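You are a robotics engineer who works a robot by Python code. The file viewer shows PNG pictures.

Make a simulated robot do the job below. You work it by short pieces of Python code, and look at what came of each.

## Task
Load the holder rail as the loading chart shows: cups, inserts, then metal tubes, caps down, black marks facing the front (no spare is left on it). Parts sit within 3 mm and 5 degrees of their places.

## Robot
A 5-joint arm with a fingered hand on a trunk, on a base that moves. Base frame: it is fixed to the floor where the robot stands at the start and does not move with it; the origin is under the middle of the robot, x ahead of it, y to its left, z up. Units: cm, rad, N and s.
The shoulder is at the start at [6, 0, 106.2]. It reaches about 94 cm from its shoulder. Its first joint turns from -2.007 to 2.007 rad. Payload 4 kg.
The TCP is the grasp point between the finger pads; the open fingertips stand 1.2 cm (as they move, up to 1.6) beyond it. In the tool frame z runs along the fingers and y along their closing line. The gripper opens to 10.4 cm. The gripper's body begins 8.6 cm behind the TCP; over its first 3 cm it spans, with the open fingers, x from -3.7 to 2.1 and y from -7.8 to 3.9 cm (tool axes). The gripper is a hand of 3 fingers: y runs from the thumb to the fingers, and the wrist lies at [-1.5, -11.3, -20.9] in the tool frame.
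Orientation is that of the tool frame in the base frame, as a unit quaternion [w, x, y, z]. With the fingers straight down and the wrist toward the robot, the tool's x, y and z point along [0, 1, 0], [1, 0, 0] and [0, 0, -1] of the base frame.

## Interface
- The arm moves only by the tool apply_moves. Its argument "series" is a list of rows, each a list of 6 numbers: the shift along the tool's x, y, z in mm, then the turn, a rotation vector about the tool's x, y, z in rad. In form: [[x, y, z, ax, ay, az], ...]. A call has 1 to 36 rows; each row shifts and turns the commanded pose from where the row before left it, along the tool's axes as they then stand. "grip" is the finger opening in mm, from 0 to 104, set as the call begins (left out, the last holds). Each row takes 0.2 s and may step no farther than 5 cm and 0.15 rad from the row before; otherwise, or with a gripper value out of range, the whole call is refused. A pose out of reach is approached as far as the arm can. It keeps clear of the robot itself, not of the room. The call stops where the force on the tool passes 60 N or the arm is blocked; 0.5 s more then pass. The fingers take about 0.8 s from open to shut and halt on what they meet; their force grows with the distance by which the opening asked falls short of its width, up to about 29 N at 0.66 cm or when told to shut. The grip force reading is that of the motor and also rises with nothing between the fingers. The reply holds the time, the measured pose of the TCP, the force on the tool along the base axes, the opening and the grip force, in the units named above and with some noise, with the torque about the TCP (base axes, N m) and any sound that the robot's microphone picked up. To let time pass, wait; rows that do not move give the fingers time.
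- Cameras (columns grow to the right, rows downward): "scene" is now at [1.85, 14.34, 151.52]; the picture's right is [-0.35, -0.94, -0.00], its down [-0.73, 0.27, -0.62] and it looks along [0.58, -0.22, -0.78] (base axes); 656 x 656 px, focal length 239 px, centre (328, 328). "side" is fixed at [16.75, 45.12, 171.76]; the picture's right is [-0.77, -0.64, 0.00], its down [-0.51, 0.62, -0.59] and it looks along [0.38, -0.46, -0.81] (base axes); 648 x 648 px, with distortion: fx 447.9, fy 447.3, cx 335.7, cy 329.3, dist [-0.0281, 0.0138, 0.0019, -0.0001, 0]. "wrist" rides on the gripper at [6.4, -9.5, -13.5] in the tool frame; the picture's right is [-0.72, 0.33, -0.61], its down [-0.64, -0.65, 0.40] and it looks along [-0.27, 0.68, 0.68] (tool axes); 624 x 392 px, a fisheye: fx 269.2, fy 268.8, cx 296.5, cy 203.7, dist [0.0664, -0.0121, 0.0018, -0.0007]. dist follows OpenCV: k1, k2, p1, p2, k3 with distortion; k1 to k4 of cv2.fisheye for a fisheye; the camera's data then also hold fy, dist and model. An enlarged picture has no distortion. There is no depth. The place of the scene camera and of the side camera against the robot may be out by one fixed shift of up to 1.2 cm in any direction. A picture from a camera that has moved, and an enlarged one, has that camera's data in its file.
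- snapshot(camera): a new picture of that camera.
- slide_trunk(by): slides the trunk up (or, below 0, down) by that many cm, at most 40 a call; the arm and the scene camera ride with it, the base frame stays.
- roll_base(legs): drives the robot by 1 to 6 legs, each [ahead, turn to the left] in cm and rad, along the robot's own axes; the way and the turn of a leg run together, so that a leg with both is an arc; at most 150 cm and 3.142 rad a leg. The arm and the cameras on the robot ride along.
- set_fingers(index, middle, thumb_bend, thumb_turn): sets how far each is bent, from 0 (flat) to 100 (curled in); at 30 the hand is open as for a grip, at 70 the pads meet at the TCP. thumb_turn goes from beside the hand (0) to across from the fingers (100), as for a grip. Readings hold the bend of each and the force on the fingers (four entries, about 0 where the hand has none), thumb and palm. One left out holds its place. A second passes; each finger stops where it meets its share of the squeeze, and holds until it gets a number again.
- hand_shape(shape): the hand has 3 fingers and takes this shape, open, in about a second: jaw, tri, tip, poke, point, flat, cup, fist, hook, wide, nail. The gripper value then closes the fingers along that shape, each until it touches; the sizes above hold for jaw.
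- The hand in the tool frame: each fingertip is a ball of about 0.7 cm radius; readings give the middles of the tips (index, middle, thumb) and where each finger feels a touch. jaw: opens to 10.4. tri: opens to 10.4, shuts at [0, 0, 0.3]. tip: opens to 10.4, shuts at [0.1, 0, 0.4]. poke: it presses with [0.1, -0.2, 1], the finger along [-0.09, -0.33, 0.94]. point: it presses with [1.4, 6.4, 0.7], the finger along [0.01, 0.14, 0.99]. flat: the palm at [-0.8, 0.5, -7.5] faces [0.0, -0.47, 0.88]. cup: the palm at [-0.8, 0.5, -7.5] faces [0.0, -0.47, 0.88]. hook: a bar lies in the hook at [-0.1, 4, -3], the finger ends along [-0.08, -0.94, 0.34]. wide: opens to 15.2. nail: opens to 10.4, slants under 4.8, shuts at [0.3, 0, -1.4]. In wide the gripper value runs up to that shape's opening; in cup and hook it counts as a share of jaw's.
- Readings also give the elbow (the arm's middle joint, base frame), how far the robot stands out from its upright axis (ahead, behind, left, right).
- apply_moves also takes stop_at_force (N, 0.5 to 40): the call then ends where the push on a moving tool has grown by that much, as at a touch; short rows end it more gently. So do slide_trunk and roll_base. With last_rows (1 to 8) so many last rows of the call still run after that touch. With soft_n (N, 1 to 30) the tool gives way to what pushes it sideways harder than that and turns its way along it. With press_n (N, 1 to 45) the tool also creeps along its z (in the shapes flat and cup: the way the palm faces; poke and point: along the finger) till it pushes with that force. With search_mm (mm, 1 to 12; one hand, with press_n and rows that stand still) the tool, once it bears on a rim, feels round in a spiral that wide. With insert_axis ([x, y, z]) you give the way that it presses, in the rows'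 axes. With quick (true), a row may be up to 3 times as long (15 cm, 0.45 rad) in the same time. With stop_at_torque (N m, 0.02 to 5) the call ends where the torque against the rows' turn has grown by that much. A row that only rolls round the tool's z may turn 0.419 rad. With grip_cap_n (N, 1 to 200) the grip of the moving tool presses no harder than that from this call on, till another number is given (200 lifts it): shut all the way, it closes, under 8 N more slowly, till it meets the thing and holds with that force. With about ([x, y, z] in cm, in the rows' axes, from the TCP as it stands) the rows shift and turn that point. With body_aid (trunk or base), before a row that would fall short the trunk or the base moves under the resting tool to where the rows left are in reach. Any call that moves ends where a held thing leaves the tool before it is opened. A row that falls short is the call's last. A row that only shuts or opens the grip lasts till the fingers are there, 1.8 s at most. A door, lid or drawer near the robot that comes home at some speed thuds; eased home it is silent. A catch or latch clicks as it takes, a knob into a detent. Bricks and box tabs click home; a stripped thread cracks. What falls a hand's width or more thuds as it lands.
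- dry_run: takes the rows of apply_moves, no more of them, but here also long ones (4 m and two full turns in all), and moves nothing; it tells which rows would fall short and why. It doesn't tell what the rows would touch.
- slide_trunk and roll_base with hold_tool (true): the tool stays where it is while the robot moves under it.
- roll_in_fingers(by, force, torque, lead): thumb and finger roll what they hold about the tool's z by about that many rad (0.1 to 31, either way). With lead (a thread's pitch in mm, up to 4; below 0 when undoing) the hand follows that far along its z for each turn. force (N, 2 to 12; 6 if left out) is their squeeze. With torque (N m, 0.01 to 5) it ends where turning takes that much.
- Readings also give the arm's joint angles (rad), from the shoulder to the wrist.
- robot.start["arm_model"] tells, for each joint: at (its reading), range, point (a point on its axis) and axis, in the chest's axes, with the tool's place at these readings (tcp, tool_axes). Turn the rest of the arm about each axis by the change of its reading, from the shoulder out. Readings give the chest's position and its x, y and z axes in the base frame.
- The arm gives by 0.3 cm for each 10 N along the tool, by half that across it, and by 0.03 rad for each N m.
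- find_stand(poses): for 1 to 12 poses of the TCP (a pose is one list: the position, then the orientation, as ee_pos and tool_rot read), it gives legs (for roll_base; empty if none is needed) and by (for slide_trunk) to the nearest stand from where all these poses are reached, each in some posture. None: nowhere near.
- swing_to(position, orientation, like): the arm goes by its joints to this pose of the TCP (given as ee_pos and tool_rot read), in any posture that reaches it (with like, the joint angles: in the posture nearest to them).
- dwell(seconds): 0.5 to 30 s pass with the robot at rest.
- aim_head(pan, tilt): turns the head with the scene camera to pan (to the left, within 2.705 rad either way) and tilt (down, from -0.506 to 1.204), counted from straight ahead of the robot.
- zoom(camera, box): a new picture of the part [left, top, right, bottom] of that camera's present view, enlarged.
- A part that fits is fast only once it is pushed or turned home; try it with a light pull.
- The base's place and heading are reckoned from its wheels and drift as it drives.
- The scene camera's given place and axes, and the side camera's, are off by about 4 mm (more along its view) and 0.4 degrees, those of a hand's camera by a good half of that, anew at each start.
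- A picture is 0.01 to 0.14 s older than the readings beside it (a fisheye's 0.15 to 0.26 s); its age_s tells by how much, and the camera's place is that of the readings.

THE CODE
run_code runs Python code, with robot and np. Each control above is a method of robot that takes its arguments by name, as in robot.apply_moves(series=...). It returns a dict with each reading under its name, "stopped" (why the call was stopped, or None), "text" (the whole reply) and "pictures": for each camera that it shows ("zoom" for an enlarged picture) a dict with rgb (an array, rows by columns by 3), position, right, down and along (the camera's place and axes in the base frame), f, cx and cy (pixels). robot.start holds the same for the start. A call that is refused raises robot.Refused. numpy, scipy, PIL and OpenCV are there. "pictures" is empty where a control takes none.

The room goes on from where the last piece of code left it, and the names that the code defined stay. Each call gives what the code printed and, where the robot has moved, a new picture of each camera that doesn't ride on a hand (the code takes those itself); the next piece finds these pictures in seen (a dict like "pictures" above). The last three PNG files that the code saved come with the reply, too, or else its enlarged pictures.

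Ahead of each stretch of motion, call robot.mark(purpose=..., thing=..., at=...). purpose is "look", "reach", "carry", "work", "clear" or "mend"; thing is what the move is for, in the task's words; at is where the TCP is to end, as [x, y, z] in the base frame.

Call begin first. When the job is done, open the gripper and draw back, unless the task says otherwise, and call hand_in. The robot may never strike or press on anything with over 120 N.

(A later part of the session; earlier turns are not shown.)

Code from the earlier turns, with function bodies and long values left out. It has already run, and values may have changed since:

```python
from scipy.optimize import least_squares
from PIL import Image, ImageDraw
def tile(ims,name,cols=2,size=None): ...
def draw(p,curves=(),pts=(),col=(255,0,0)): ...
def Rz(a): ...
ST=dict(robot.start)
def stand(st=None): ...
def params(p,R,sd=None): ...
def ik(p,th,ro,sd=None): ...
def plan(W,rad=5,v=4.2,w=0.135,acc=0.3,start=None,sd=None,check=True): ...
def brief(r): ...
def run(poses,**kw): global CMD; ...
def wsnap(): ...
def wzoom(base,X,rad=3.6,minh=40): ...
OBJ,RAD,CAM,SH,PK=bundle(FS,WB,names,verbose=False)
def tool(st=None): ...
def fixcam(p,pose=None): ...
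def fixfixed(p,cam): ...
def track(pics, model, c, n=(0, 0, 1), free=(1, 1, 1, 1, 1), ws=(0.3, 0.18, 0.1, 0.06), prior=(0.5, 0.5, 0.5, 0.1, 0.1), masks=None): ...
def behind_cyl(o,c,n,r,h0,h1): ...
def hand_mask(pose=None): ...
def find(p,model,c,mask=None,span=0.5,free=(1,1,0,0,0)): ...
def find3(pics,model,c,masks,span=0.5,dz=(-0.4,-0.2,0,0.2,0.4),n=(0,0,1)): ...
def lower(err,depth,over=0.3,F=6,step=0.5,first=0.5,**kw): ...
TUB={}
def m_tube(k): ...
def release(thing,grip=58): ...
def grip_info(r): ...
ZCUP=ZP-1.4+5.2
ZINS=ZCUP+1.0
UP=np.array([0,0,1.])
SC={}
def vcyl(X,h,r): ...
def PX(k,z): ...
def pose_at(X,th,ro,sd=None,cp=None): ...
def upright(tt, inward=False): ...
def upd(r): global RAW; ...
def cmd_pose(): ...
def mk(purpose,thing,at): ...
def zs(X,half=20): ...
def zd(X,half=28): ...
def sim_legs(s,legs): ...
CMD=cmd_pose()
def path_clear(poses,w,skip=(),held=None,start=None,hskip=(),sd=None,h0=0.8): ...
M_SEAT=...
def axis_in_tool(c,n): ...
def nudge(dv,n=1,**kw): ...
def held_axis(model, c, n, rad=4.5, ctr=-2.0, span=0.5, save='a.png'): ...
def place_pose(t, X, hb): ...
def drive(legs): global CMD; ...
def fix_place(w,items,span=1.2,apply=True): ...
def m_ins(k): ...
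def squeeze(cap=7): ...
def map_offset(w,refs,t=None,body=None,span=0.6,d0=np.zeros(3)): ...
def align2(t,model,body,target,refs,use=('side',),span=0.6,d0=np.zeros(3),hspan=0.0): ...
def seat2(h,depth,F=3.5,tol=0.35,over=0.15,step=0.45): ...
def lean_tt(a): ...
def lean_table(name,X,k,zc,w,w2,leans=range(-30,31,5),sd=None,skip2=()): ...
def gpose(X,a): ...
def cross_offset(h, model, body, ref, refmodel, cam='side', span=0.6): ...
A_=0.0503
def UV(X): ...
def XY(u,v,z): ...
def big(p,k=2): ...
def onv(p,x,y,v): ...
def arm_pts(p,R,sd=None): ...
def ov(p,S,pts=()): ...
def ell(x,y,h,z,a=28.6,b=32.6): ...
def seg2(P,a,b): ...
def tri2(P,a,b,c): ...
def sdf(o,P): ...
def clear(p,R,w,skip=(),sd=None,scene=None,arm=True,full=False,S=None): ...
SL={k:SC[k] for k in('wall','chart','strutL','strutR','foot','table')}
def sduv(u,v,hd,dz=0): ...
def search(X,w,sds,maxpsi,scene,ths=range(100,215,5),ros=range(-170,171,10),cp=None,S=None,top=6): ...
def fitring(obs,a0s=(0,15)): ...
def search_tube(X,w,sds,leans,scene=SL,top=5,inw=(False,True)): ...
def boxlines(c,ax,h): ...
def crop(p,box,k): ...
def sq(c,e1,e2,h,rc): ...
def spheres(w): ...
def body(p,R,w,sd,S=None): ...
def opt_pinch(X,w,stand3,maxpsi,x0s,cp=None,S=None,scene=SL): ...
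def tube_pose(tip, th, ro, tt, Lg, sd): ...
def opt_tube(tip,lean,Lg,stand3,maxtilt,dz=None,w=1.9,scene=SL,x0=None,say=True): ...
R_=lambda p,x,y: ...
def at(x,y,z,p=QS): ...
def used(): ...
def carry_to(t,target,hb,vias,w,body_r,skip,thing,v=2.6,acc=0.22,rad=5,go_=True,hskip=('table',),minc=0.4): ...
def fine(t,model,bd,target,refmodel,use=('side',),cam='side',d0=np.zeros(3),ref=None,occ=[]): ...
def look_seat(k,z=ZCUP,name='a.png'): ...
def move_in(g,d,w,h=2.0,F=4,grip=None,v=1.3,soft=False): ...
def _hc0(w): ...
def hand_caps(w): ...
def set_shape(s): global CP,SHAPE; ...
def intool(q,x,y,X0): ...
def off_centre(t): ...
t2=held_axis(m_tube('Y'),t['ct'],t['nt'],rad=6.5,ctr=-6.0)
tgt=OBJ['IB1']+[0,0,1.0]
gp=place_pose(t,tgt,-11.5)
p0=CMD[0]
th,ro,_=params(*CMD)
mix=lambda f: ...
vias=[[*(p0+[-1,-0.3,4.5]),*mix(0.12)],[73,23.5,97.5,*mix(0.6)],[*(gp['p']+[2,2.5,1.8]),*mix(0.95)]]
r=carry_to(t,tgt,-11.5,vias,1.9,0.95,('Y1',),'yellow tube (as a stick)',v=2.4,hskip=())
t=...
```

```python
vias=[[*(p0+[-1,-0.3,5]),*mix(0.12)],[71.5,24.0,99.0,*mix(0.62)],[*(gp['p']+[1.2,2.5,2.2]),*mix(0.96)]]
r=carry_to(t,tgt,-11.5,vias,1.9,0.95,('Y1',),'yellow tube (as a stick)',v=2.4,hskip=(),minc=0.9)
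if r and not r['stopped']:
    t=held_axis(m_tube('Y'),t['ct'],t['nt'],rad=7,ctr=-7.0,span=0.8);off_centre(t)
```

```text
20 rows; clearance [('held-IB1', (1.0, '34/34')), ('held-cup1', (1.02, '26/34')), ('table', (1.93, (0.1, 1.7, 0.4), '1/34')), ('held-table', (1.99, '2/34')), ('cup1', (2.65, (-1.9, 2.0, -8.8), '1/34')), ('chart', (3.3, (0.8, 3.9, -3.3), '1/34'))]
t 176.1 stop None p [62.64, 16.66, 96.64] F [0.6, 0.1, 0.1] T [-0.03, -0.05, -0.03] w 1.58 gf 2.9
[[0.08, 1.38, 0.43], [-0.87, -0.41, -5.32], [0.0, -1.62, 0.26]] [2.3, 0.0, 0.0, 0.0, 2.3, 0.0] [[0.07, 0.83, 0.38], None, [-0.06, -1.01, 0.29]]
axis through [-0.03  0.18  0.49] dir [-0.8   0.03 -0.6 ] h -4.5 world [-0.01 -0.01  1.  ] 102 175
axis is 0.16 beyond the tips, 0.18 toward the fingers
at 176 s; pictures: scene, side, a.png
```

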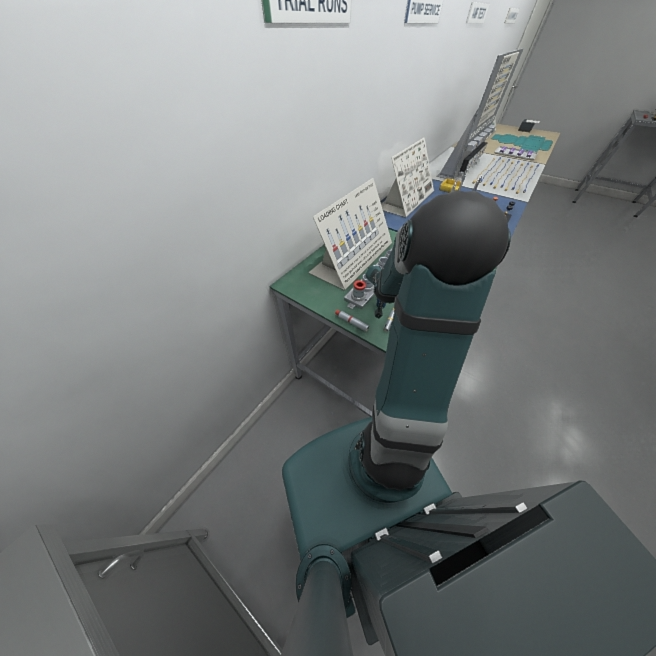

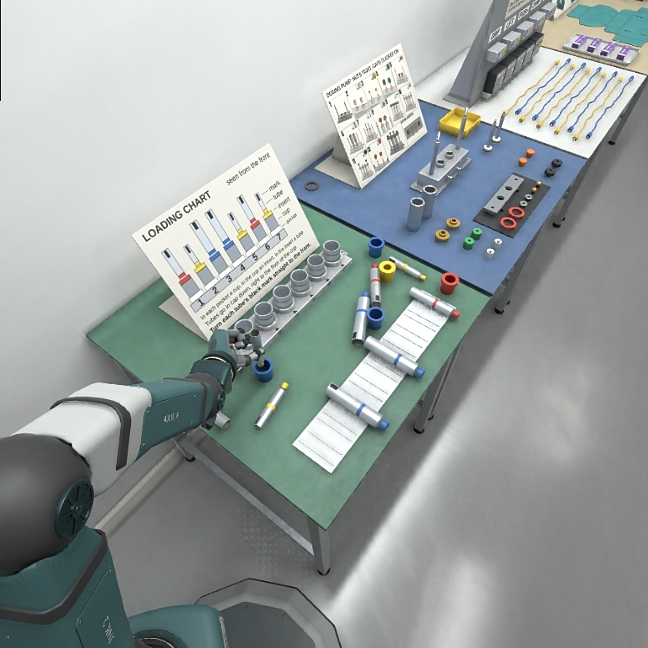

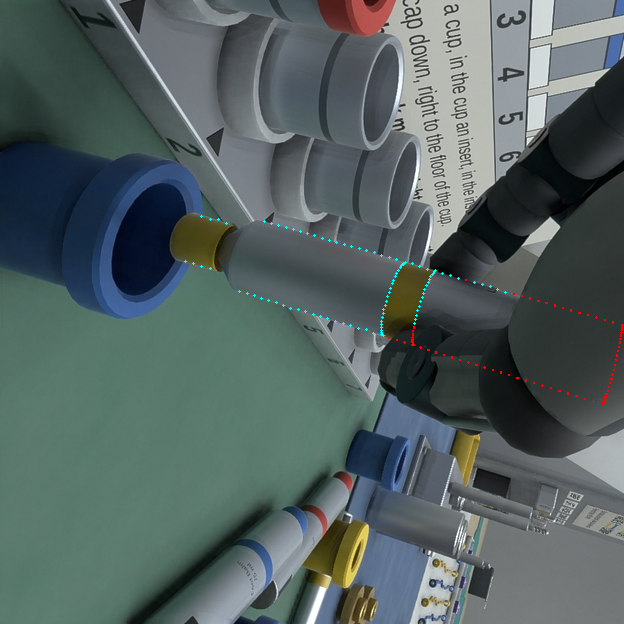

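```python
def rel(t,model,L,ref,refmodel,d0=np.zeros(3),span=0.6,cam='side'):
    # held thing and target seen by the hand camera, crossed with a fixed camera
    w=fixcam(wsnap());P,R=tool();hm_=hand_mask();cc=P+R@t['ct'];nn=R@t['nt']
    ph=fixcam(wzoom(w,cc-nn*L*0.62,L*0.55));u=track(ph,model,cc,nn,masks=[hm_],ws=(0.15,0.1,0.06))
    q=fixcam(wzoom(w,np.array(ref)+d0-[0,0,1.2],4.0));ms=[hm_,behind_cyl(q['position'],u['c'],u['n'],model[0][1]+0.1,-L-0.1,0.1)]
    v=find3([q],refmodel,np.array(ref)+d0,[lambda Q:np.any([m(Q) for m in ms],0)],span,dz=(-0.3,0,0.3))
    tip=u['c']-L*u['n'];h=dict(ct=R.T@(u['c']-P),nt=R.T@u['n'],d=v['c']-ref,err=v['c']-tip,c=u['c']-(v['c']-ref),n=u['n'],w=w)
    print('axis',u['n'].round(3),u['good'],'ref',h['d'],v['good'],v['tot'],'err',h['err']);tile(u['ims']+v['ims'],'a.png',2,620)
    if cam: h2=cross_offset(h,model,(model[0][1],-L),ref,refmodel,cam);return h2,h
    return h,h
h2,h1=rel(t,m_tube('Y'),11.5,OBJ['IB1'],m_ins('B'))
```

```text
axis [-0.01 -0.02  1.  ] 98 ref [-0.14  0.11  0.29] 169 215 err [-0.27 -0.19 -0.8 ]
crossed offset [-0.08  0.08  0.31] miss 0.126 err [-0.21 -0.22 -0.78]
at 176 s; pictures: a.png, b.png
```

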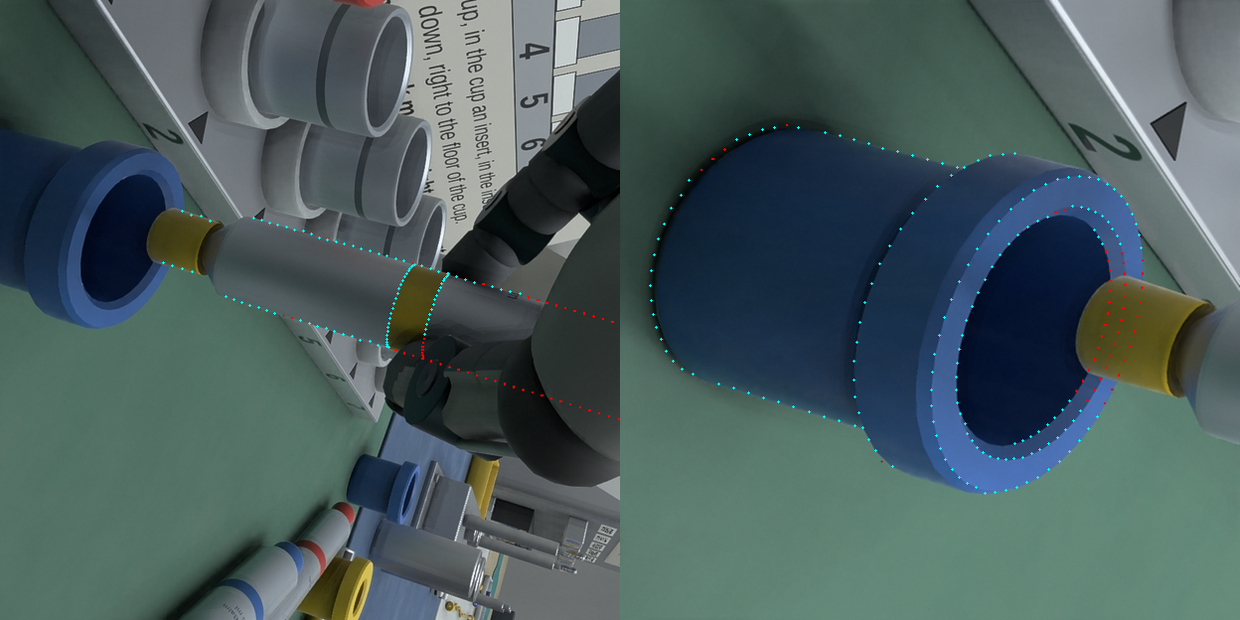

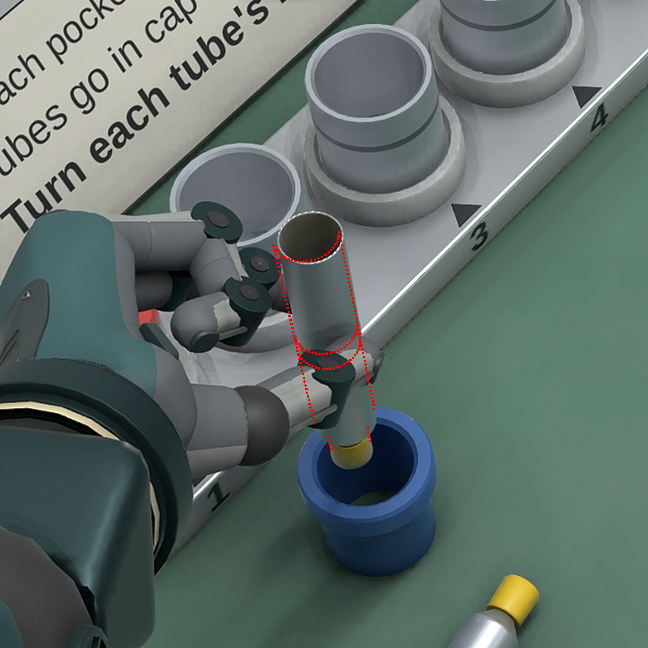

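```python
P,R=tool();print(clear(P+[-0.2,-0.2,-5.2],R,3.5,('Y1',),full=True))
mk('carry','yellow tube (as a stick)',CMD[0]+[0,0,-5.2])
r=lower(np.array([-0.23,-0.2,-0.8]),4.4,over=0.0,F=1.5,step=0.5,first=0.5);grip_info(r)
t3=held_axis(m_tube('Y'),t['ct'],t['nt'],rad=6,ctr=-7.0,span=0.4);off_centre(t3)
w=t3['w'];v=find3([fixcam(wzoom(w,OBJ['IB1']-[0,0,1.2],4))],m_ins('B'),OBJ['IB1'],[hand_mask()],0.6);print(v['c'],'tip',t3['c']-11.5*t3['n'])
```

```text
[(1.44, 'cup1', (0.8, 4.3, -3.5)), (2.16, 'IB1', (0.0, -2.5, 0.3)), (4.25, 'cup2', (0.4, 3.5, -1.1)), (4.88, 'P1', (0.4, 3.5, -1.1))]
t 178.7 stop None p [62.34, 16.34, 91.43] F [0.0, -0.2, 0.0] T [-0.03, 0.0, 0.0] w 1.58 gf 2.8
went down 5.23 of 5.2
[[0.08, 1.38, 0.43], [-0.87, -0.41, -5.32], [0.0, -1.62, 0.26]] [2.4, 0.0, 0.1, 0.1, 2.3, 0.0] [[0.18, 0.8, 0.41], None, [0.02, -1.04, 0.29]]
axis through [-0.04  0.2   0.51] dir [-0.8   0.04 -0.6 ] h -4.49 world [-0.01 -0.02  1.  ] 83 175
axis is 0.18 beyond the tips, 0.20 toward the fingers
[61.28 15.24 88.06] tip [61.03 15.17 84.14]
at 179 s; pictures: scene, side, a.png
```

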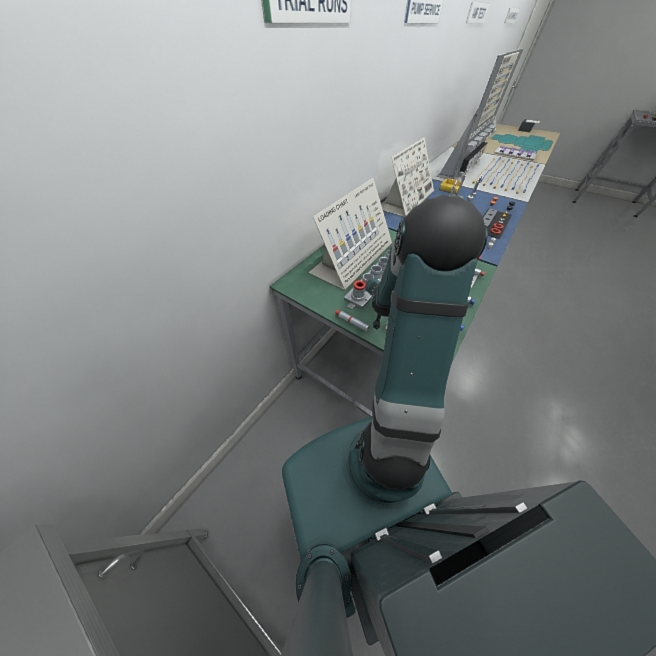

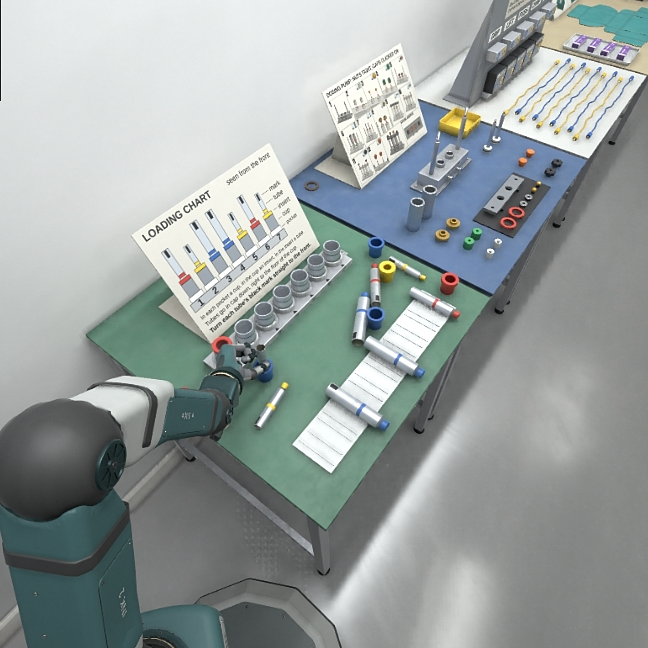

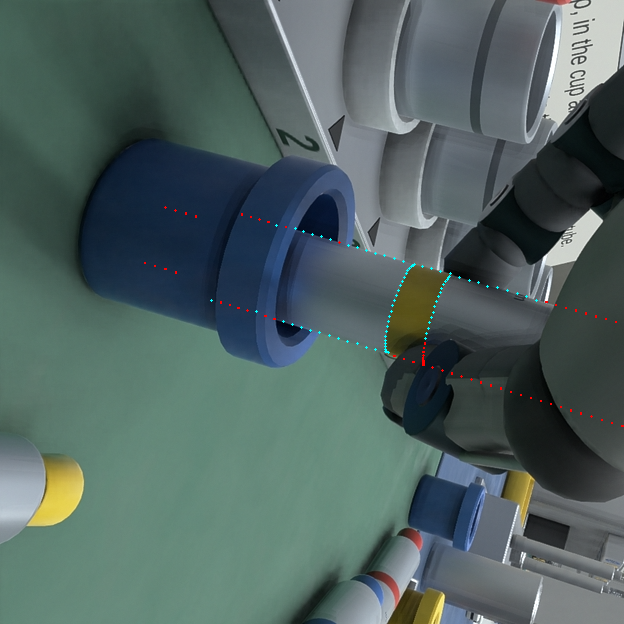

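```python
h2,h1=rel(t3,m_tube('Y'),11.5,OBJ['IB1'],m_ins('B'),cam=None)
```

```text
axis [-0.01 -0.02  1.  ] 80 ref [ 0.    0.25 -0.19] 173 215 err [0.18 0.18 3.96]
at 179 s; pictures: a.png
```

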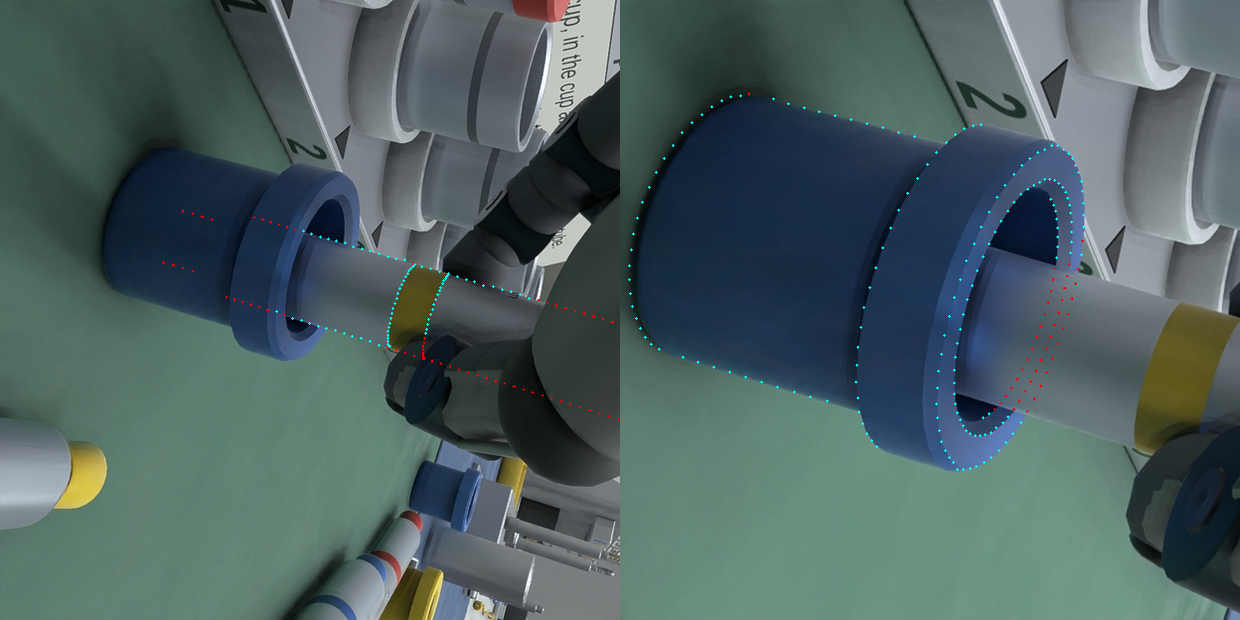

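```python
r=nudge([0.15,0.15,-0.42],2,stop_at_force=1.5);grip_info(r)
h2,h1=rel(h1,m_tube('Y'),11.5,OBJ['IB1'],m_ins('B'),cam=None)
if h1['err'][2]>4.2:
    release('yellow tube (as a stick)',36)
    h2,h1=rel(h1,m_tube('Y'),11.5,OBJ['IB1'],m_ins('B'),cam=None);Image.fromarray(zd(OBJ['IB1']+[0,0,3],40)['rgb']).save('b.png')
```

```text
t 179.8 stop stopped in row 2: the force on the tool changed by as much as was asked; the commanded pose now lies on the row's line, as far along as the tool got p [62.46, 16.44, 91.25] F [0.6, -0.2, 0.1] T [0.01, 0.02, -0.02] w 1.58 gf 2.7
[[0.08, 1.38, 0.43], [-0.87, -0.41, -5.32], [0.0, -1.62, 0.26]] [2.3, 0.0, 0.0, 0.1, 2.3, 0.1] [[0.12, 0.95, 0.37], None, [-0.02, -0.96, 0.26]]
axis [-0.01 -0.02  1.  ] 78 ref [-0.01  0.14  0.08] 173 215 err [0.17 0.04 4.44]
t 181.0 stop None p [62.46, 16.43, 91.24] F [0.3, 0.5, -0.3] T [0.04, 0.01, -0.02] w 3.59 gf 0.1
axis [0.01 0.   1.  ] 93 ref [0.01 0.1  0.12] 174 215 err [ 0.24 -0.01  4.42]
at 181 s; pictures: scene, side, a.png, b.png
```

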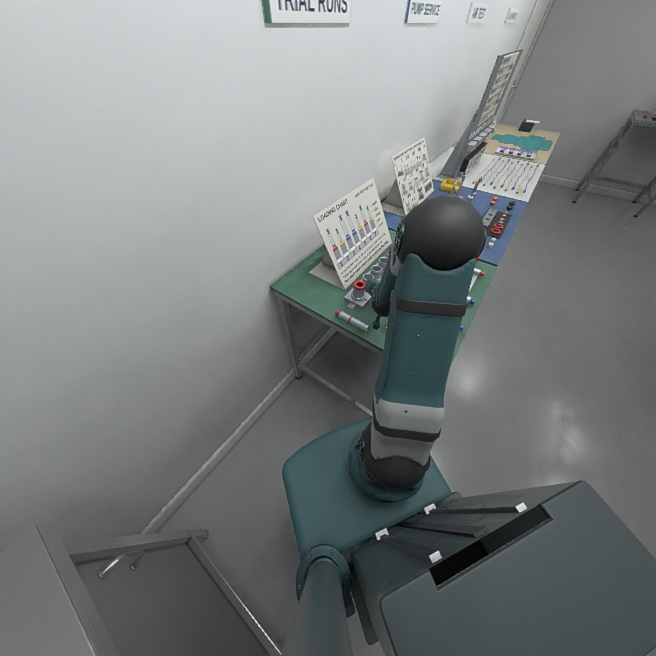

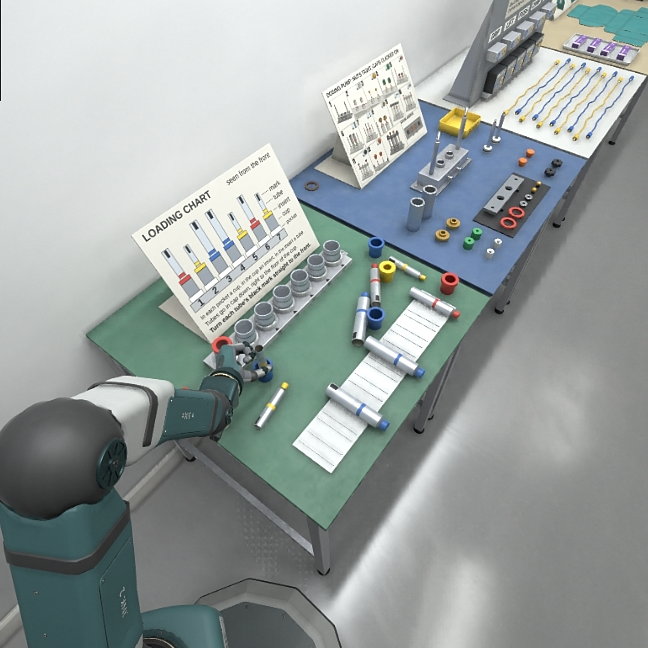

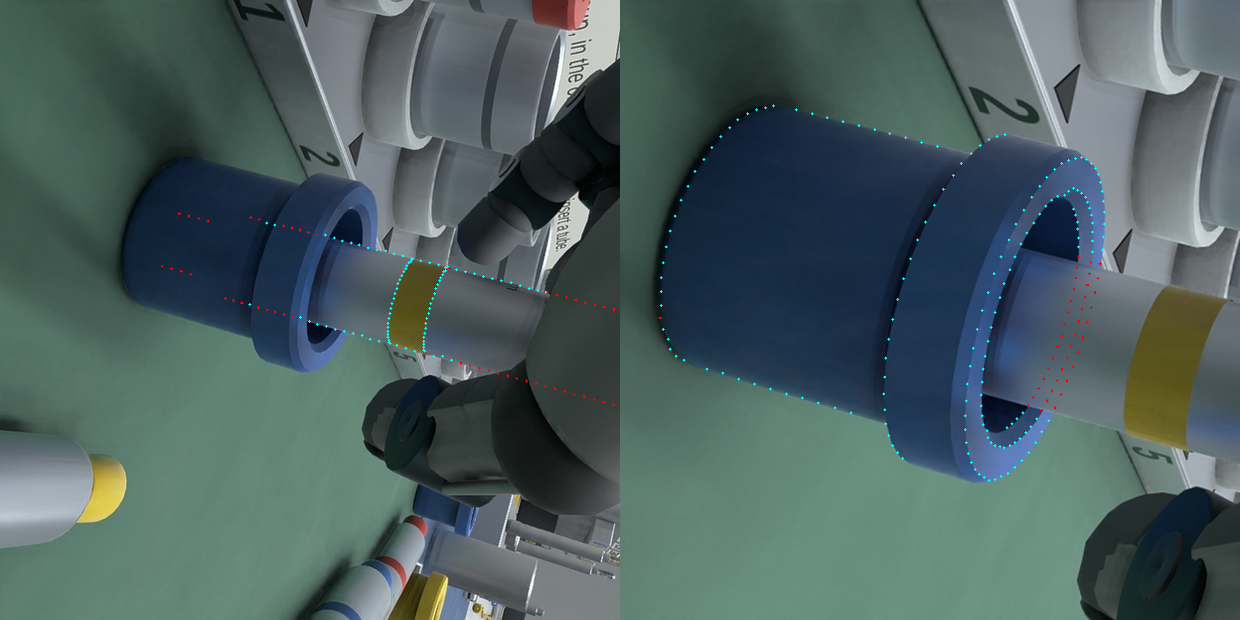

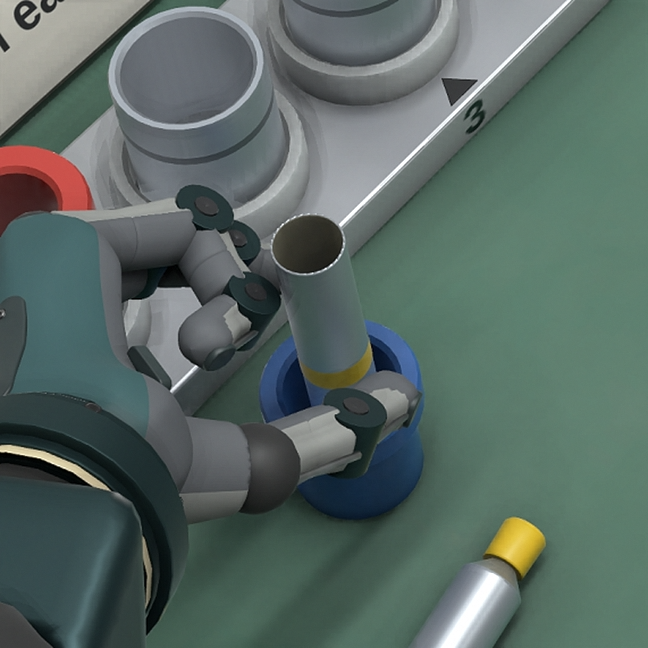

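```python
TY1=OBJ['IB1']+[-0.22,0.02,7.12];TUB['Y1']=dict(c=TY1-[0,0,5.75],t=-UP,end=TY1);SC['Y1']=vcyl(TY1,11.5,0.95)
OBJ['YA']=np.array([101.1,-3.1,88.3]);SC['YA']=vcyl(OBJ['YA'],4.4,2.2)
set_shape('jaw')
import warnings;warnings.filterwarnings('ignore')
for st3 in[(70.5,57.5,-60),(73,58.5,-45),(66,57.5,-60)]:
  for lean in(3,8):
    print(st3,lean)
    for u_,v_ in((100.57,-22),(100.3,-15),(100.8,-8.2),(100.2,-2),(100,4),(100,10)):
        r=opt_tube(XY(u_,v_,86.1),lean,10.6,st3,4,dz=8,say=False);print('   ',v_,r and (r[0][:2],r[1],[(c[0],c[1]) for c in r[2]]))
st3=(70.5,57.5,-60);sd=sduv(*st3,8)
for u_ in(97,98.5,99.3):
  for v_ in(8,12,15,18,21):
    if u_<99 and v_<15: continue
    print(u_,v_,[(a,clear(*pose_at(XY(u_,v_,87.8),*upright(lean_tt(a)),sd),5.6,sd=sd,scene=SL)[:2]) for a in(-10,-5,0,5)])
set_shape('tip')
```

```text
(70.5, 57.5, -60) 3
    -22 (array([141.7,  -5. ]), 1.2, [(0.58, 'wall'), (0.58, 'chart')])
    -15 (array([144.7,  -3.8]), 1.9, [(0.79, 'wall'), (0.79, 'chart')])
    -8.2 (array([145.7,  -0.5]), 3.8, [(0.78, 'wall'), (0.78, 'chart')])
    -2 (array([146.4,  -2.6]), 3.8, [(0.73, 'wall'), (0.73, 'chart')])
    4 (array([145.7,  -4.4]), 2.8, [(0.53, 'wall'), (0.53, 'chart')])
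    10 (array([139.1,  -7. ]), 4.0, [(0.87, 'wall'), (0.87, 'chart')])
(70.5, 57.5, -60) 8
    -22 (array([143.9,  -7.2]), 3.9, [(0.8, 'wall'), (0.8, 'chart')])
    -15 (array([144.5,  -8. ]), 3.8, [(0.76, 'wall'), (0.76, 'chart')])
    -8.2 (array([143.4,  -6.9]), 3.9, [(0.53, 'wall'), (0.53, 'chart')])
    -2 (array([144.9,  -8.3]), 3.9, [(0.58, 'wall'), (0.58, 'chart')])
    4 (array([145.3,  -9.2]), 3.8, [(0.43, 'wall'), (0.43, 'chart')])
    10 (array([138.4, -11.9]), 4.0, [(0.92, 'wall'), (0.92, 'chart')])
(73, 58.5, -45) 3
    -22 (array([139.7,  -3. ]), 3.4, [(0.25, 'wall'), (0.25, 'chart')])
    -15 (array([140.4,  -7.1]), 2.8, [(0.54, 'wall'), (0.54, 'chart')])
    -8.2 (array([141.5,  -4.1]), 1.5, [(0.54, 'wall'), (0.54, 'chart')])
    -2 (array([145.4,  -3.6]), 2.6, [(0.84, 'wall'), (0.84, 'chart')])
    4 (array([146.6,  -3.4]), 3.8, [(0.83, 'wall'), (0.83, 'chart')])
    10 (array([138.9,  -5.2]), 4.0, [(1.33, 'wall'), (1.33, 'chart')])
(73, 58.5, -45) 8
    -22 (array([139.7, -10.4]), 3.1, [(0.57, 'wall'), (0.59, 'chart')])
    -15 (array([142.9,  -9.2]), 2.5, [(0.79, 'wall'), (0.79, 'chart')])
    -8.2 (array([143.1,  -6.9]), 3.8, [(0.7, 'wall'), (0.7, 'chart')])
    -2 (array([144.8,  -8.1]), 3.9, [(0.78, 'wall'), (0.78, 'chart')])
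    4 (array([145.1,  -8.9]), 3.8, [(0.69, 'wall'), (0.69, 'chart')])
    10 (array([138.8, -10. ]), 3.9, [(1.25, 'wall'), (1.25, 'chart')])
(66, 57.5, -60) 3
    -22 (array([142.8,  -4.6]), 0.2, [(0.52, 'wall'), (0.52, 'chart')])
    -15 (array([146.3,  -2.1]), 3.8, [(0.79, 'wall'), (0.79, 'chart')])
    -8.2 (array([145.5,  -0.6]), 3.7, [(0.59, 'wall'), (0.59, 'chart')])
    -2 (array([146.5,  -2.5]), 3.8, [(0.54, 'wall'), (0.54, 'chart')])
    4 (array([146.6,  -3.7]), 3.8, [(0.36, 'wall'), (0.36, 'chart')])
    10 (array([139.7,  -8.7]), 3.9, [(0.45, 'wall'), (0.45, 'chart')])
(66, 57.5, -60) 8
    -22 (array([143.1,  -8.2]), 3.1, [(0.55, 'wall'), (0.55, 'chart')])
    -15 (array([144.5,  -8. ]), 3.8, [(0.62, 'wall'), (0.62, 'chart')])
    -8.2 (array([143.4,  -7. ]), 3.9, [(0.38, 'wall'), (0.38, 'chart')])
    -2 (array([145. ,  -8.6]), 3.8, [(0.36, 'wall'), (0.36, 'chart')])
    4 (array([145.3,  -9.7]), 3.7, [(0.21, 'wall'), (0.21, 'chart')])
    10 (array([138.4, -13.7]), 3.9, [(0.59, 'wall'), (0.59, 'chart')])
97 15 [(-10, (2.74, 'foot')), (-5, (2.85, 'foot')), (0, (3.02, 'foot')), (5, (2.95, 'wall'))]
97 18 [(-10, (2.93, 'foot')), (-5, (3.07, 'foot')), (0, (3.17, 'table')), (5, (2.85, 'wall'))]
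97 21 [(-10, (3.01, 'table')), (-5, (3.09, 'table')), (0, (3.17, 'table')), (5, (2.75, 'wall'))]
98.5 15 [(-10, (3.01, 'table')), (-5, (2.81, 'wall')), (0, (2.04, 'wall')), (5, (1.37, 'wall'))]
98.5 18 [(-10, (3.01, 'table')), (-5, (2.67, 'wall')), (0, (1.92, 'wall')), (5, (1.28, 'wall'))]
98.5 21 [(-10, (3.01, 'table')), (-5, (2.52, 'wall')), (0, (1.79, 'wall')), (5, (1.18, 'wall'))]
99.3 8 [(-10, (-1.01, 'chart')), (-5, (-0.92, 'chart')), (0, (-0.32, 'chart')), (5, (0.19, 'chart'))]
99.3 12 [(-10, (1.62, 'chart')), (-5, (1.68, 'chart')), (0, (1.3, 'wall')), (5, (0.63, 'wall'))]
99.3 15 [(-10, (2.79, 'wall')), (-5, (1.96, 'wall')), (0, (1.19, 'wall')), (5, (0.54, 'wall'))]
99.3 18 [(-10, (2.64, 'wall')), (-5, (1.81, 'wall')), (0, (1.07, 'wall')), (5, (0.44, 'wall'))]
99.3 21 [(-10, (2.47, 'wall')), (-5, (1.66, 'wall')), (0, (0.94, 'wall')), (5, (0.34, 'wall'))]
at 181 s; pictures: none, as the robot has not moved
```

```python
def base_uv():
    c=UV(ST['chest position']);return np.array([c[0],c[1],stand()[1]-A_])
def solve_legs(goal,a1=6,a3=8,s=None):
    s=base_uv() if s is None else s
    f=lambda x:sim_legs(s,[(a1,x[0]),(x[1],0),(a3,goal[2]-s[2]-x[0])])[-1][:2]-goal[:2]
    x=least_squares(f,[np.arctan2(goal[1]-s[1],goal[0]-s[0])-s[2],20]).x
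    return [(a1,x[0]),(x[1],0),(a3,goal[2]-s[2]-x[0])]
GOAL=np.array([72.8,58.8,np.radians(-45)]);g1=GOAL-5*np.array([np.cos(GOAL[2]),np.sin(GOAL[2]),0])
legs=solve_legs(g1,5,7);print(base_uv(),legs);Pth=sim_legs(base_uv(),legs);print(Pth[:,1].min(),Pth[:,0].max())
def ride(p,R,sd0,sd1):
    Q=Rz(sd1[1]-sd0[1]);return sd1[0]+Q@(p-sd0[0]),Q@R
sdG=sduv(GOAL[0],GOAL[1],-45,10);set_shape('jaw')
th,ro=upright(lean_tt(7));pG,RG=pose_at(TY1+[0,0,4.0],th,ro,sdG)
sdN=(stand()[0]+[0,0,10],stand()[1]);pT,RT=ride(pG,RG,sdG,sdN);print('travel pose',pT,ik(pT,th,ro,sdN))
cs=[]
for x in Pth[::4]:
    sd=sduv(x[0],x[1],np.degrees(x[2]),10);p,R=ride(pG,RG,sdG,sd);cs.append((clear(p,R,10.4,sd=sd)[:2],UV(p).round(0).tolist()))
print(cs[::3],min(cs));set_shape('tip')
```

```text
[31.59 65.94 -0.58] [(5, 0.5955434676484029), (26.638152399528558, 0), (7, -0.7983651018565622)]
62.33553390593333 69.26446609406761
travel pose [29.42 19.52 99.74] [ 1.14  0.22  0.    2.34  0.   -0.08 -0.2 ]
[((12.27, 'B2'), [31.0, 18.0, 100.0]), ((12.32, 'B2'), [41.0, 18.0, 100.0]), ((7.83, 'Y1'), [51.0, 20.0, 100.0]), ((5.36, 'Y1'), [60.0, 23.0, 100.0]), ((7.13, 'cup1'), [68.0, 24.0, 100.0]), ((7.9, 'chart'), [76.0, 24.0, 100.0]), ((4.38, 'chart'), [84.0, 24.0, 100.0]), ((1.73, 'chart'), [86.0, 22.0, 100.0]), ((5.93, 'chart'), [77.0, 18.0, 100.0]), ((5.22, 'Y1'), [67.0, 16.0, 100.0])] ((1.14, 'chart'), [83.0, 20.0, 100.0])
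at 181 s; pictures: none, as the robot has not moved
```

```python
DZ=8;sdG=sduv(GOAL[0],GOAL[1],-45,DZ);th,ro=upright(lean_tt(7))
dd=TY1-sdG[0];dd[2]=0;dd/=np.linalg.norm(dd);pG,RG=pose_at(TY1-2.0*dd+[0,0,4.0],th,ro,sdG)
pT,RT=ride(pG,RG,sdG,stand());print(pT)
cs=[]
for x in Pth[::3]:
    sd=sduv(x[0],x[1],np.degrees(x[2]),DZ);p,R=ride(pG,RG,sdG,sd);cs.append((clear(p,R,3.6,sd=sd)[:2],UV(p).round(0).tolist()))
print(min(cs))
P,R=tool();bk=np.cross(R[:,1],UP);bk*=-np.sign(bk@R[:,2]);bk/=np.linalg.norm(bk);p0=CMD[0];t0_,r0_,_=params(*CMD)
poses=plan([[*(p0+4.5*bk+[0,0,1.0]),t0_,r0_],[*(0.5*(p0+pT)+[0,2,3]),(t0_+th)/2,(r0_+ro)/2],[*pT,th,ro]],rad=3,v=3.8,acc=0.3)
c=path_clear(poses,3.6,start=CMD);c=path_clear(poses,3.6,('Y1',))
if c>1.0 and min(cs)[0][0]>2:
    mk('clear','yellow tube (as a stick)',pT);run(poses)
    mk('reach','yellow tube (as a stick)',TY1)
    r=upd(robot.slide_trunk(by=DZ));brief(r);CMD=cmd_pose();print(stand(),CMD[0],tool()[0])
```

```text
[29.35 21.4  91.75]
((3.67, 'Y1'), [63.0, 17.0, 100.0])
15 rows; clearance [('Y1', (1.0, (0.1, 2.5, 0.4), '1/38')), ('cup1', (1.27, (0.8, 4.3, -3.5), '1/38')), ('IB1', (2.17, (0.0, -2.5, 0.3), '1/38')), ('cup2', (4.59, (0.4, 3.6, -1.1), '1/38')), ('P1', (4.69, (0.4, 3.6, -1.1), '2/38')), ('Y2', (5.89, (0.0, -2.5, 0.3), '8/38'))]
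15 rows; clearance [('cup1', (1.27, (0.8, 4.3, -3.5), '1/38')), ('IB1', (2.17, (0.0, -2.5, 0.3), '1/38')), ('cup2', (4.59, (0.4, 3.6, -1.1), '1/38')), ('P1', (4.61, (0.4, 3.6, -1.1), '1/38')), ('rail', (5.55, (0.1, 2.5, 0.4), '3/38')), ('Y2', (5.89, (0.0, -2.5, 0.3), '8/38'))]
t 184.6 stop None p [30.75, 21.96, 91.73] F [-0.4, 1.0, 0.4] T [-0.03, 0.04, -0.03] w 3.61 gf 0.1
t 186.1 stop None p [30.65, 21.87, 99.78] F [-0.2, -0.7, 0.1] T [0.0, 0.0, 0.0] w 3.61 gf 0.2
(array([ 33.39,  64.36, 114.24]), -0.532276529189289) [29.31 21.39 99.7 ] [29.26 21.43 99.93]
at 186 s; pictures: scene, side
```

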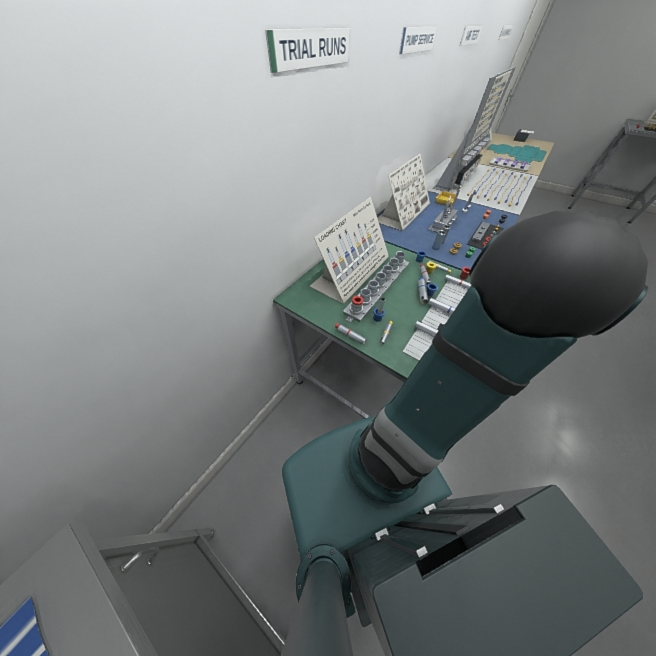

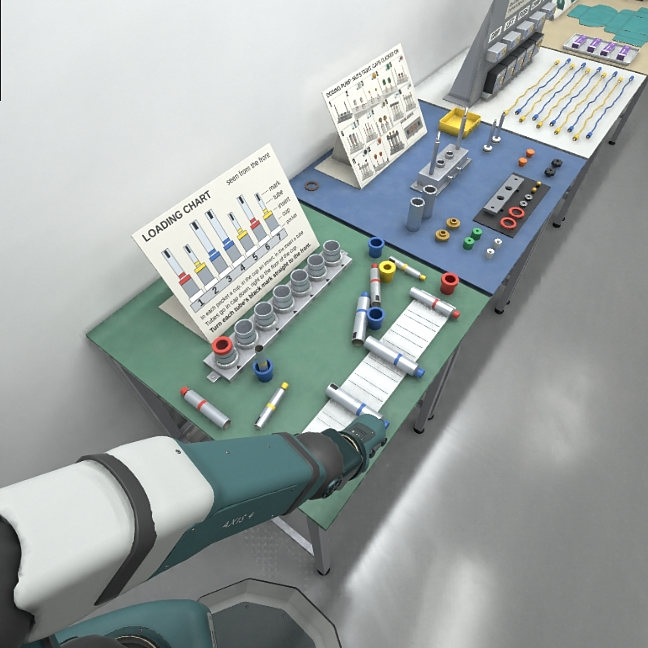

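```python
legs=solve_legs(g1,5,7);print(legs)
r=drive(legs);print(base_uv())
w=fixcam(wsnap());tile([w],'b.png',1,1248)
dz=fix_place(w,[('IB1',OBJ['IB1'],m_ins('B')),('c2',PX(2,ZCUP),M_SEAT),('c3',PX(3,ZCUP),M_SEAT),('i1',PX(1,ZINS),m_ins('R')[:4])],span=2.0,apply=False)
```

```text
[(5, 0.5967497022110895), (26.649653408449947, 0), (7, -0.7995713364192487)]
t 191.9 stop None p [59.97, 21.74, 99.87] F [0.1, 0.3, 0.8] T [-0.02, 0.03, 0.01] w 3.61 gf 0.1
chest [ 66.2  66.  114.1] -0.722
[69.44 62.58 -0.77]
IB1 [-0.09  0.08  0.15] 182 215
c2 [-0.06  0.01  0.02] 219 248
c3 [-0.1   0.12 -0.01] 213 248
i1 [-0.2   0.14  0.02] 163 170
shift [ 0.11 -0.09] turn -0.0028 res [ 0.03  0.01  0.05 -0.09 -0.01  0.03 -0.07  0.05]
dz 0.04675039464772013
at 192 s; pictures: scene, side, b.png, a.png
```

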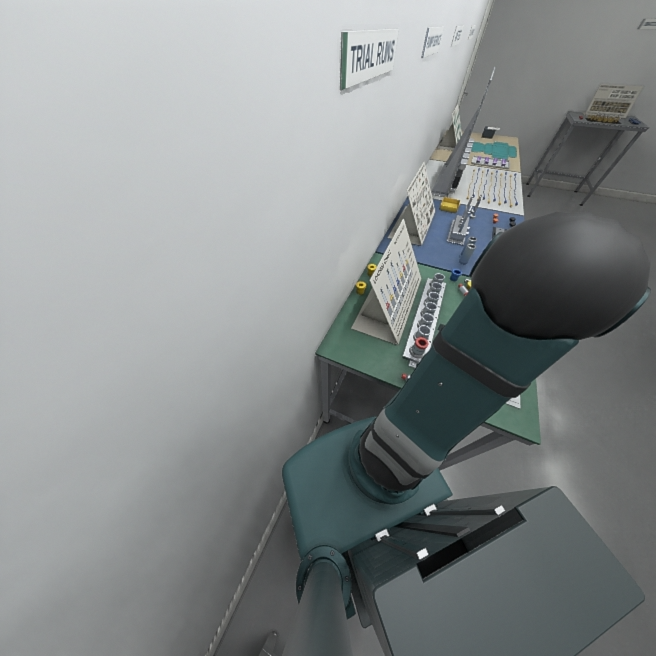

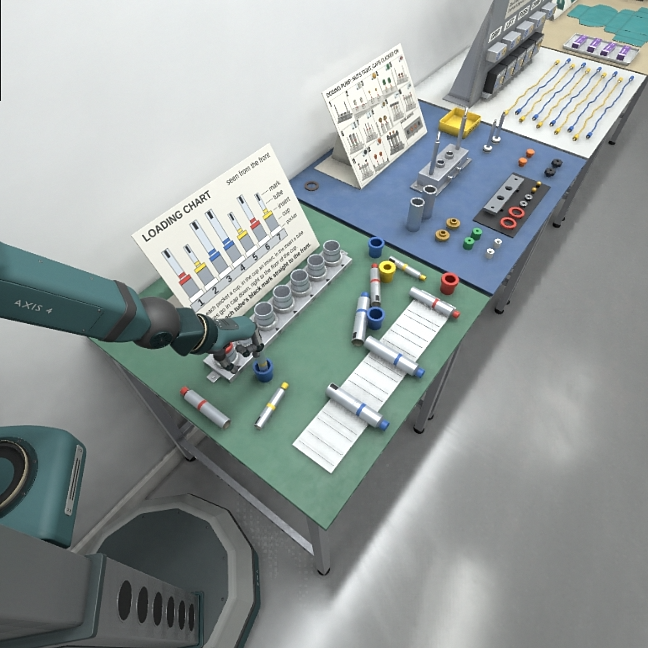

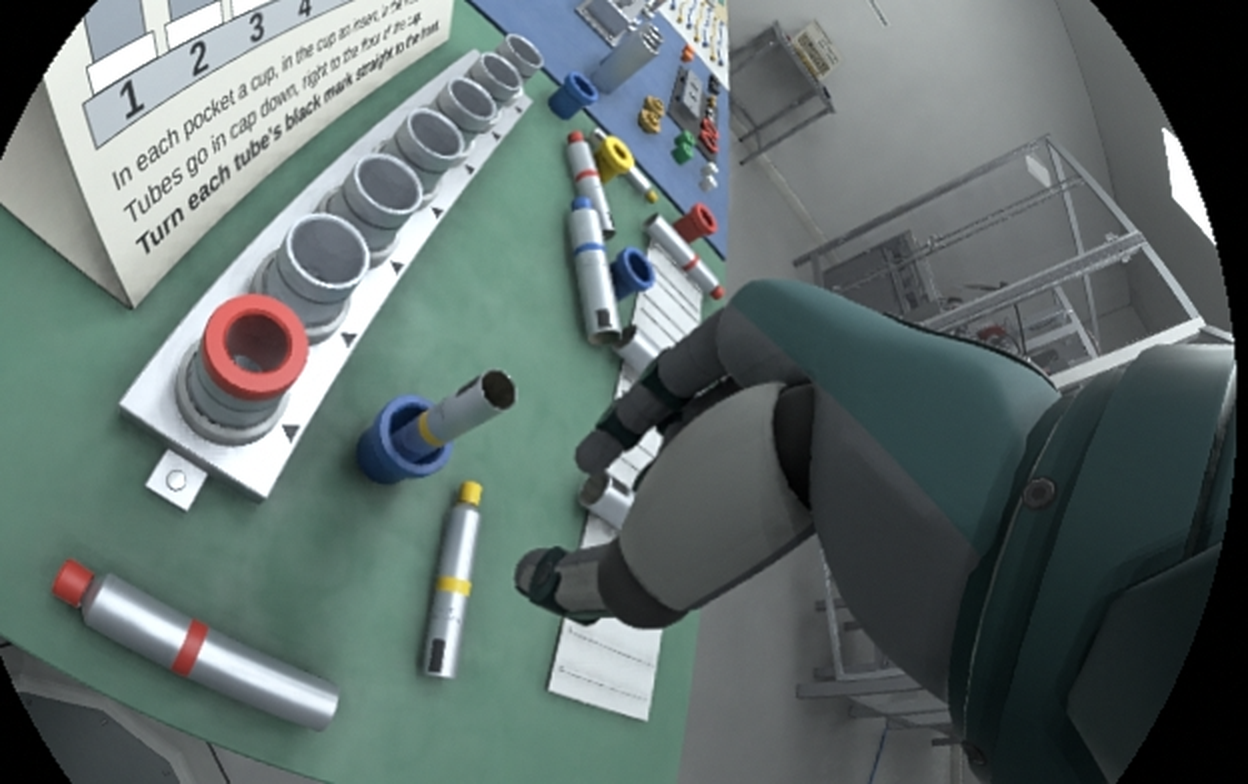

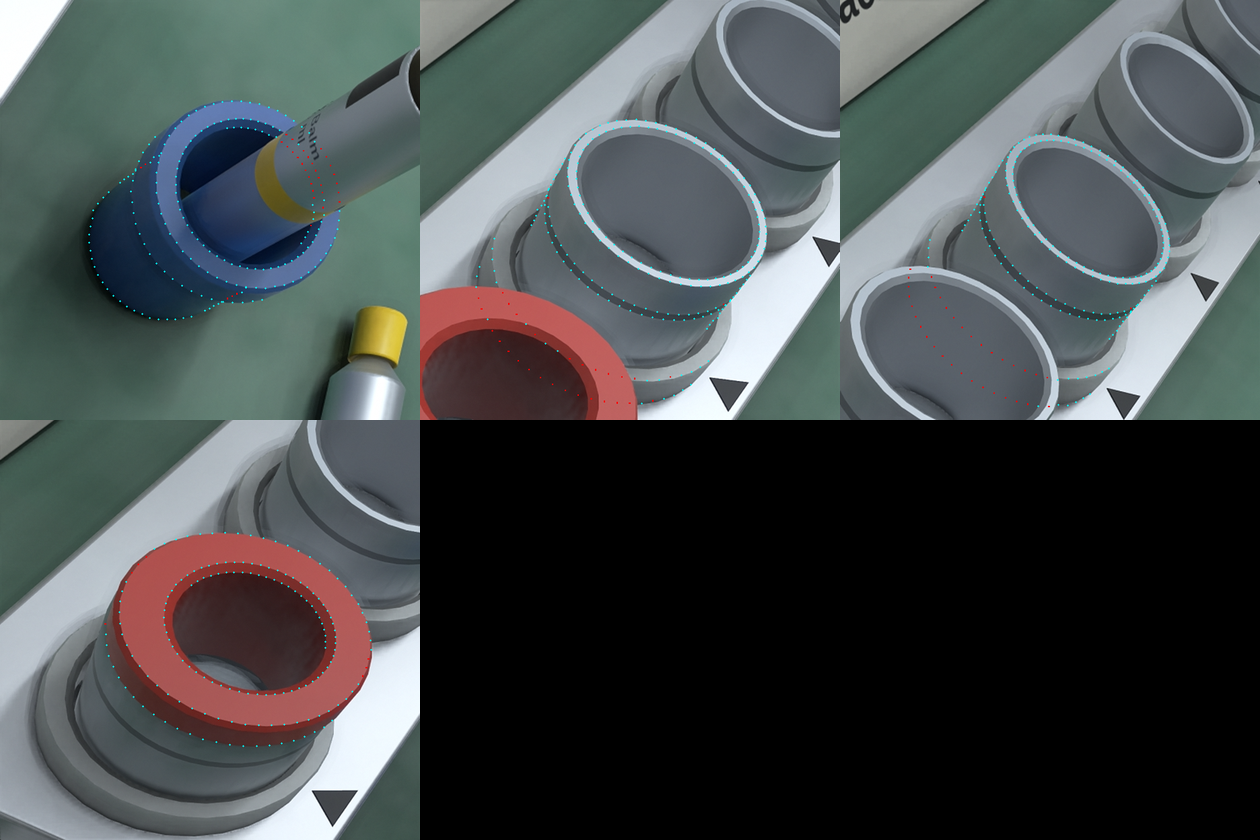

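```python
dz=fix_place(w,[('IB1',OBJ['IB1'],m_ins('B')),('c2',PX(2,ZCUP),M_SEAT),('c3',PX(3,ZCUP),M_SEAT),('i1',PX(1,ZINS),m_ins('R')[:4]),('c7',PX(7,ZCUP),M_SEAT[:3])],span=0.6,apply=True)
nomask=lambda X:np.zeros(len(X),bool)
ims=[]
for nm in('YA','YB'):
    q=zs(OBJ[nm]-[0,0,2],16);f_=find(q,m_ins('Y'),OBJ[nm],nomask,span=1.5);print(nm,f_['c'],UV(f_['c']),f_['good'],f_['tot']);ims+=f_['ims']
for k_ in(4,6):
    q=zs(PX(k_,ZCUP-1),16);f_=find(q,M_SEAT,PX(k_,ZCUP),nomask,span=1.0);print(k_,f_['c']-PX(k_,ZCUP),f_['good'],f_['tot'])
ims.append(zs(XY(96,-8,88),50));tile(ims,'a.png',3,620)
b_=base_uv();print(b_)
def gon(b_,z,r=29.6): return np.vstack([np.linspace(XY(b_[0]+r*np.cos(b_[2]+np.radians(15+30*i)),b_[1]+r*np.sin(b_[2]+np.radians(15+30*i)),z),XY(b_[0]+r*np.cos(b_[2]+np.radians(45+30*i)),b_[1]+r*np.sin(b_[2]+np.radians(45+30*i)),z),8) for i in range(12)])
q=fixfixed(robot.zoom(camera='side',box=[70,428,290,648])['pictures']['zoom'],'side')
Image.fromarray(draw(q,[gon(b_,15.3),np.linspace(XY(38,27.9,19),XY(100,27.9,19),60),np.linspace(XY(103.6,30,0),XY(103.6,80,0),60)])).resize((1100,1100)).save('b.png')
```

```text
IB1 [-0.09  0.08  0.15] 181 215
c2 [-0.06  0.01  0.02] 221 248
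c3 [-0.1   0.12 -0.01] 213 248
i1 [-0.2   0.14  0.02] 163 170
c7 [-0.04  0.18 -0.12] 133 145
shift [ 0.1  -0.11] turn -0.0025 res [ 0.03 -0.01  0.05 -0.1  -0.    0.01 -0.07  0.03 -0.01  0.07]
dz 0.012622511472812903
YA [101.39  -2.6   88.3 ] [101.13  -7.7   88.3 ] 212 215
YB [101.68 -16.68  88.3 ] [100.71 -21.77  88.3 ] 198 215
4 [0.05 0.44 0.  ] 223 248
6 [0.08 0.48 0.  ] 224 248
[69.68 62.47 -0.77]
at 192 s; pictures: a.png, b.png
```

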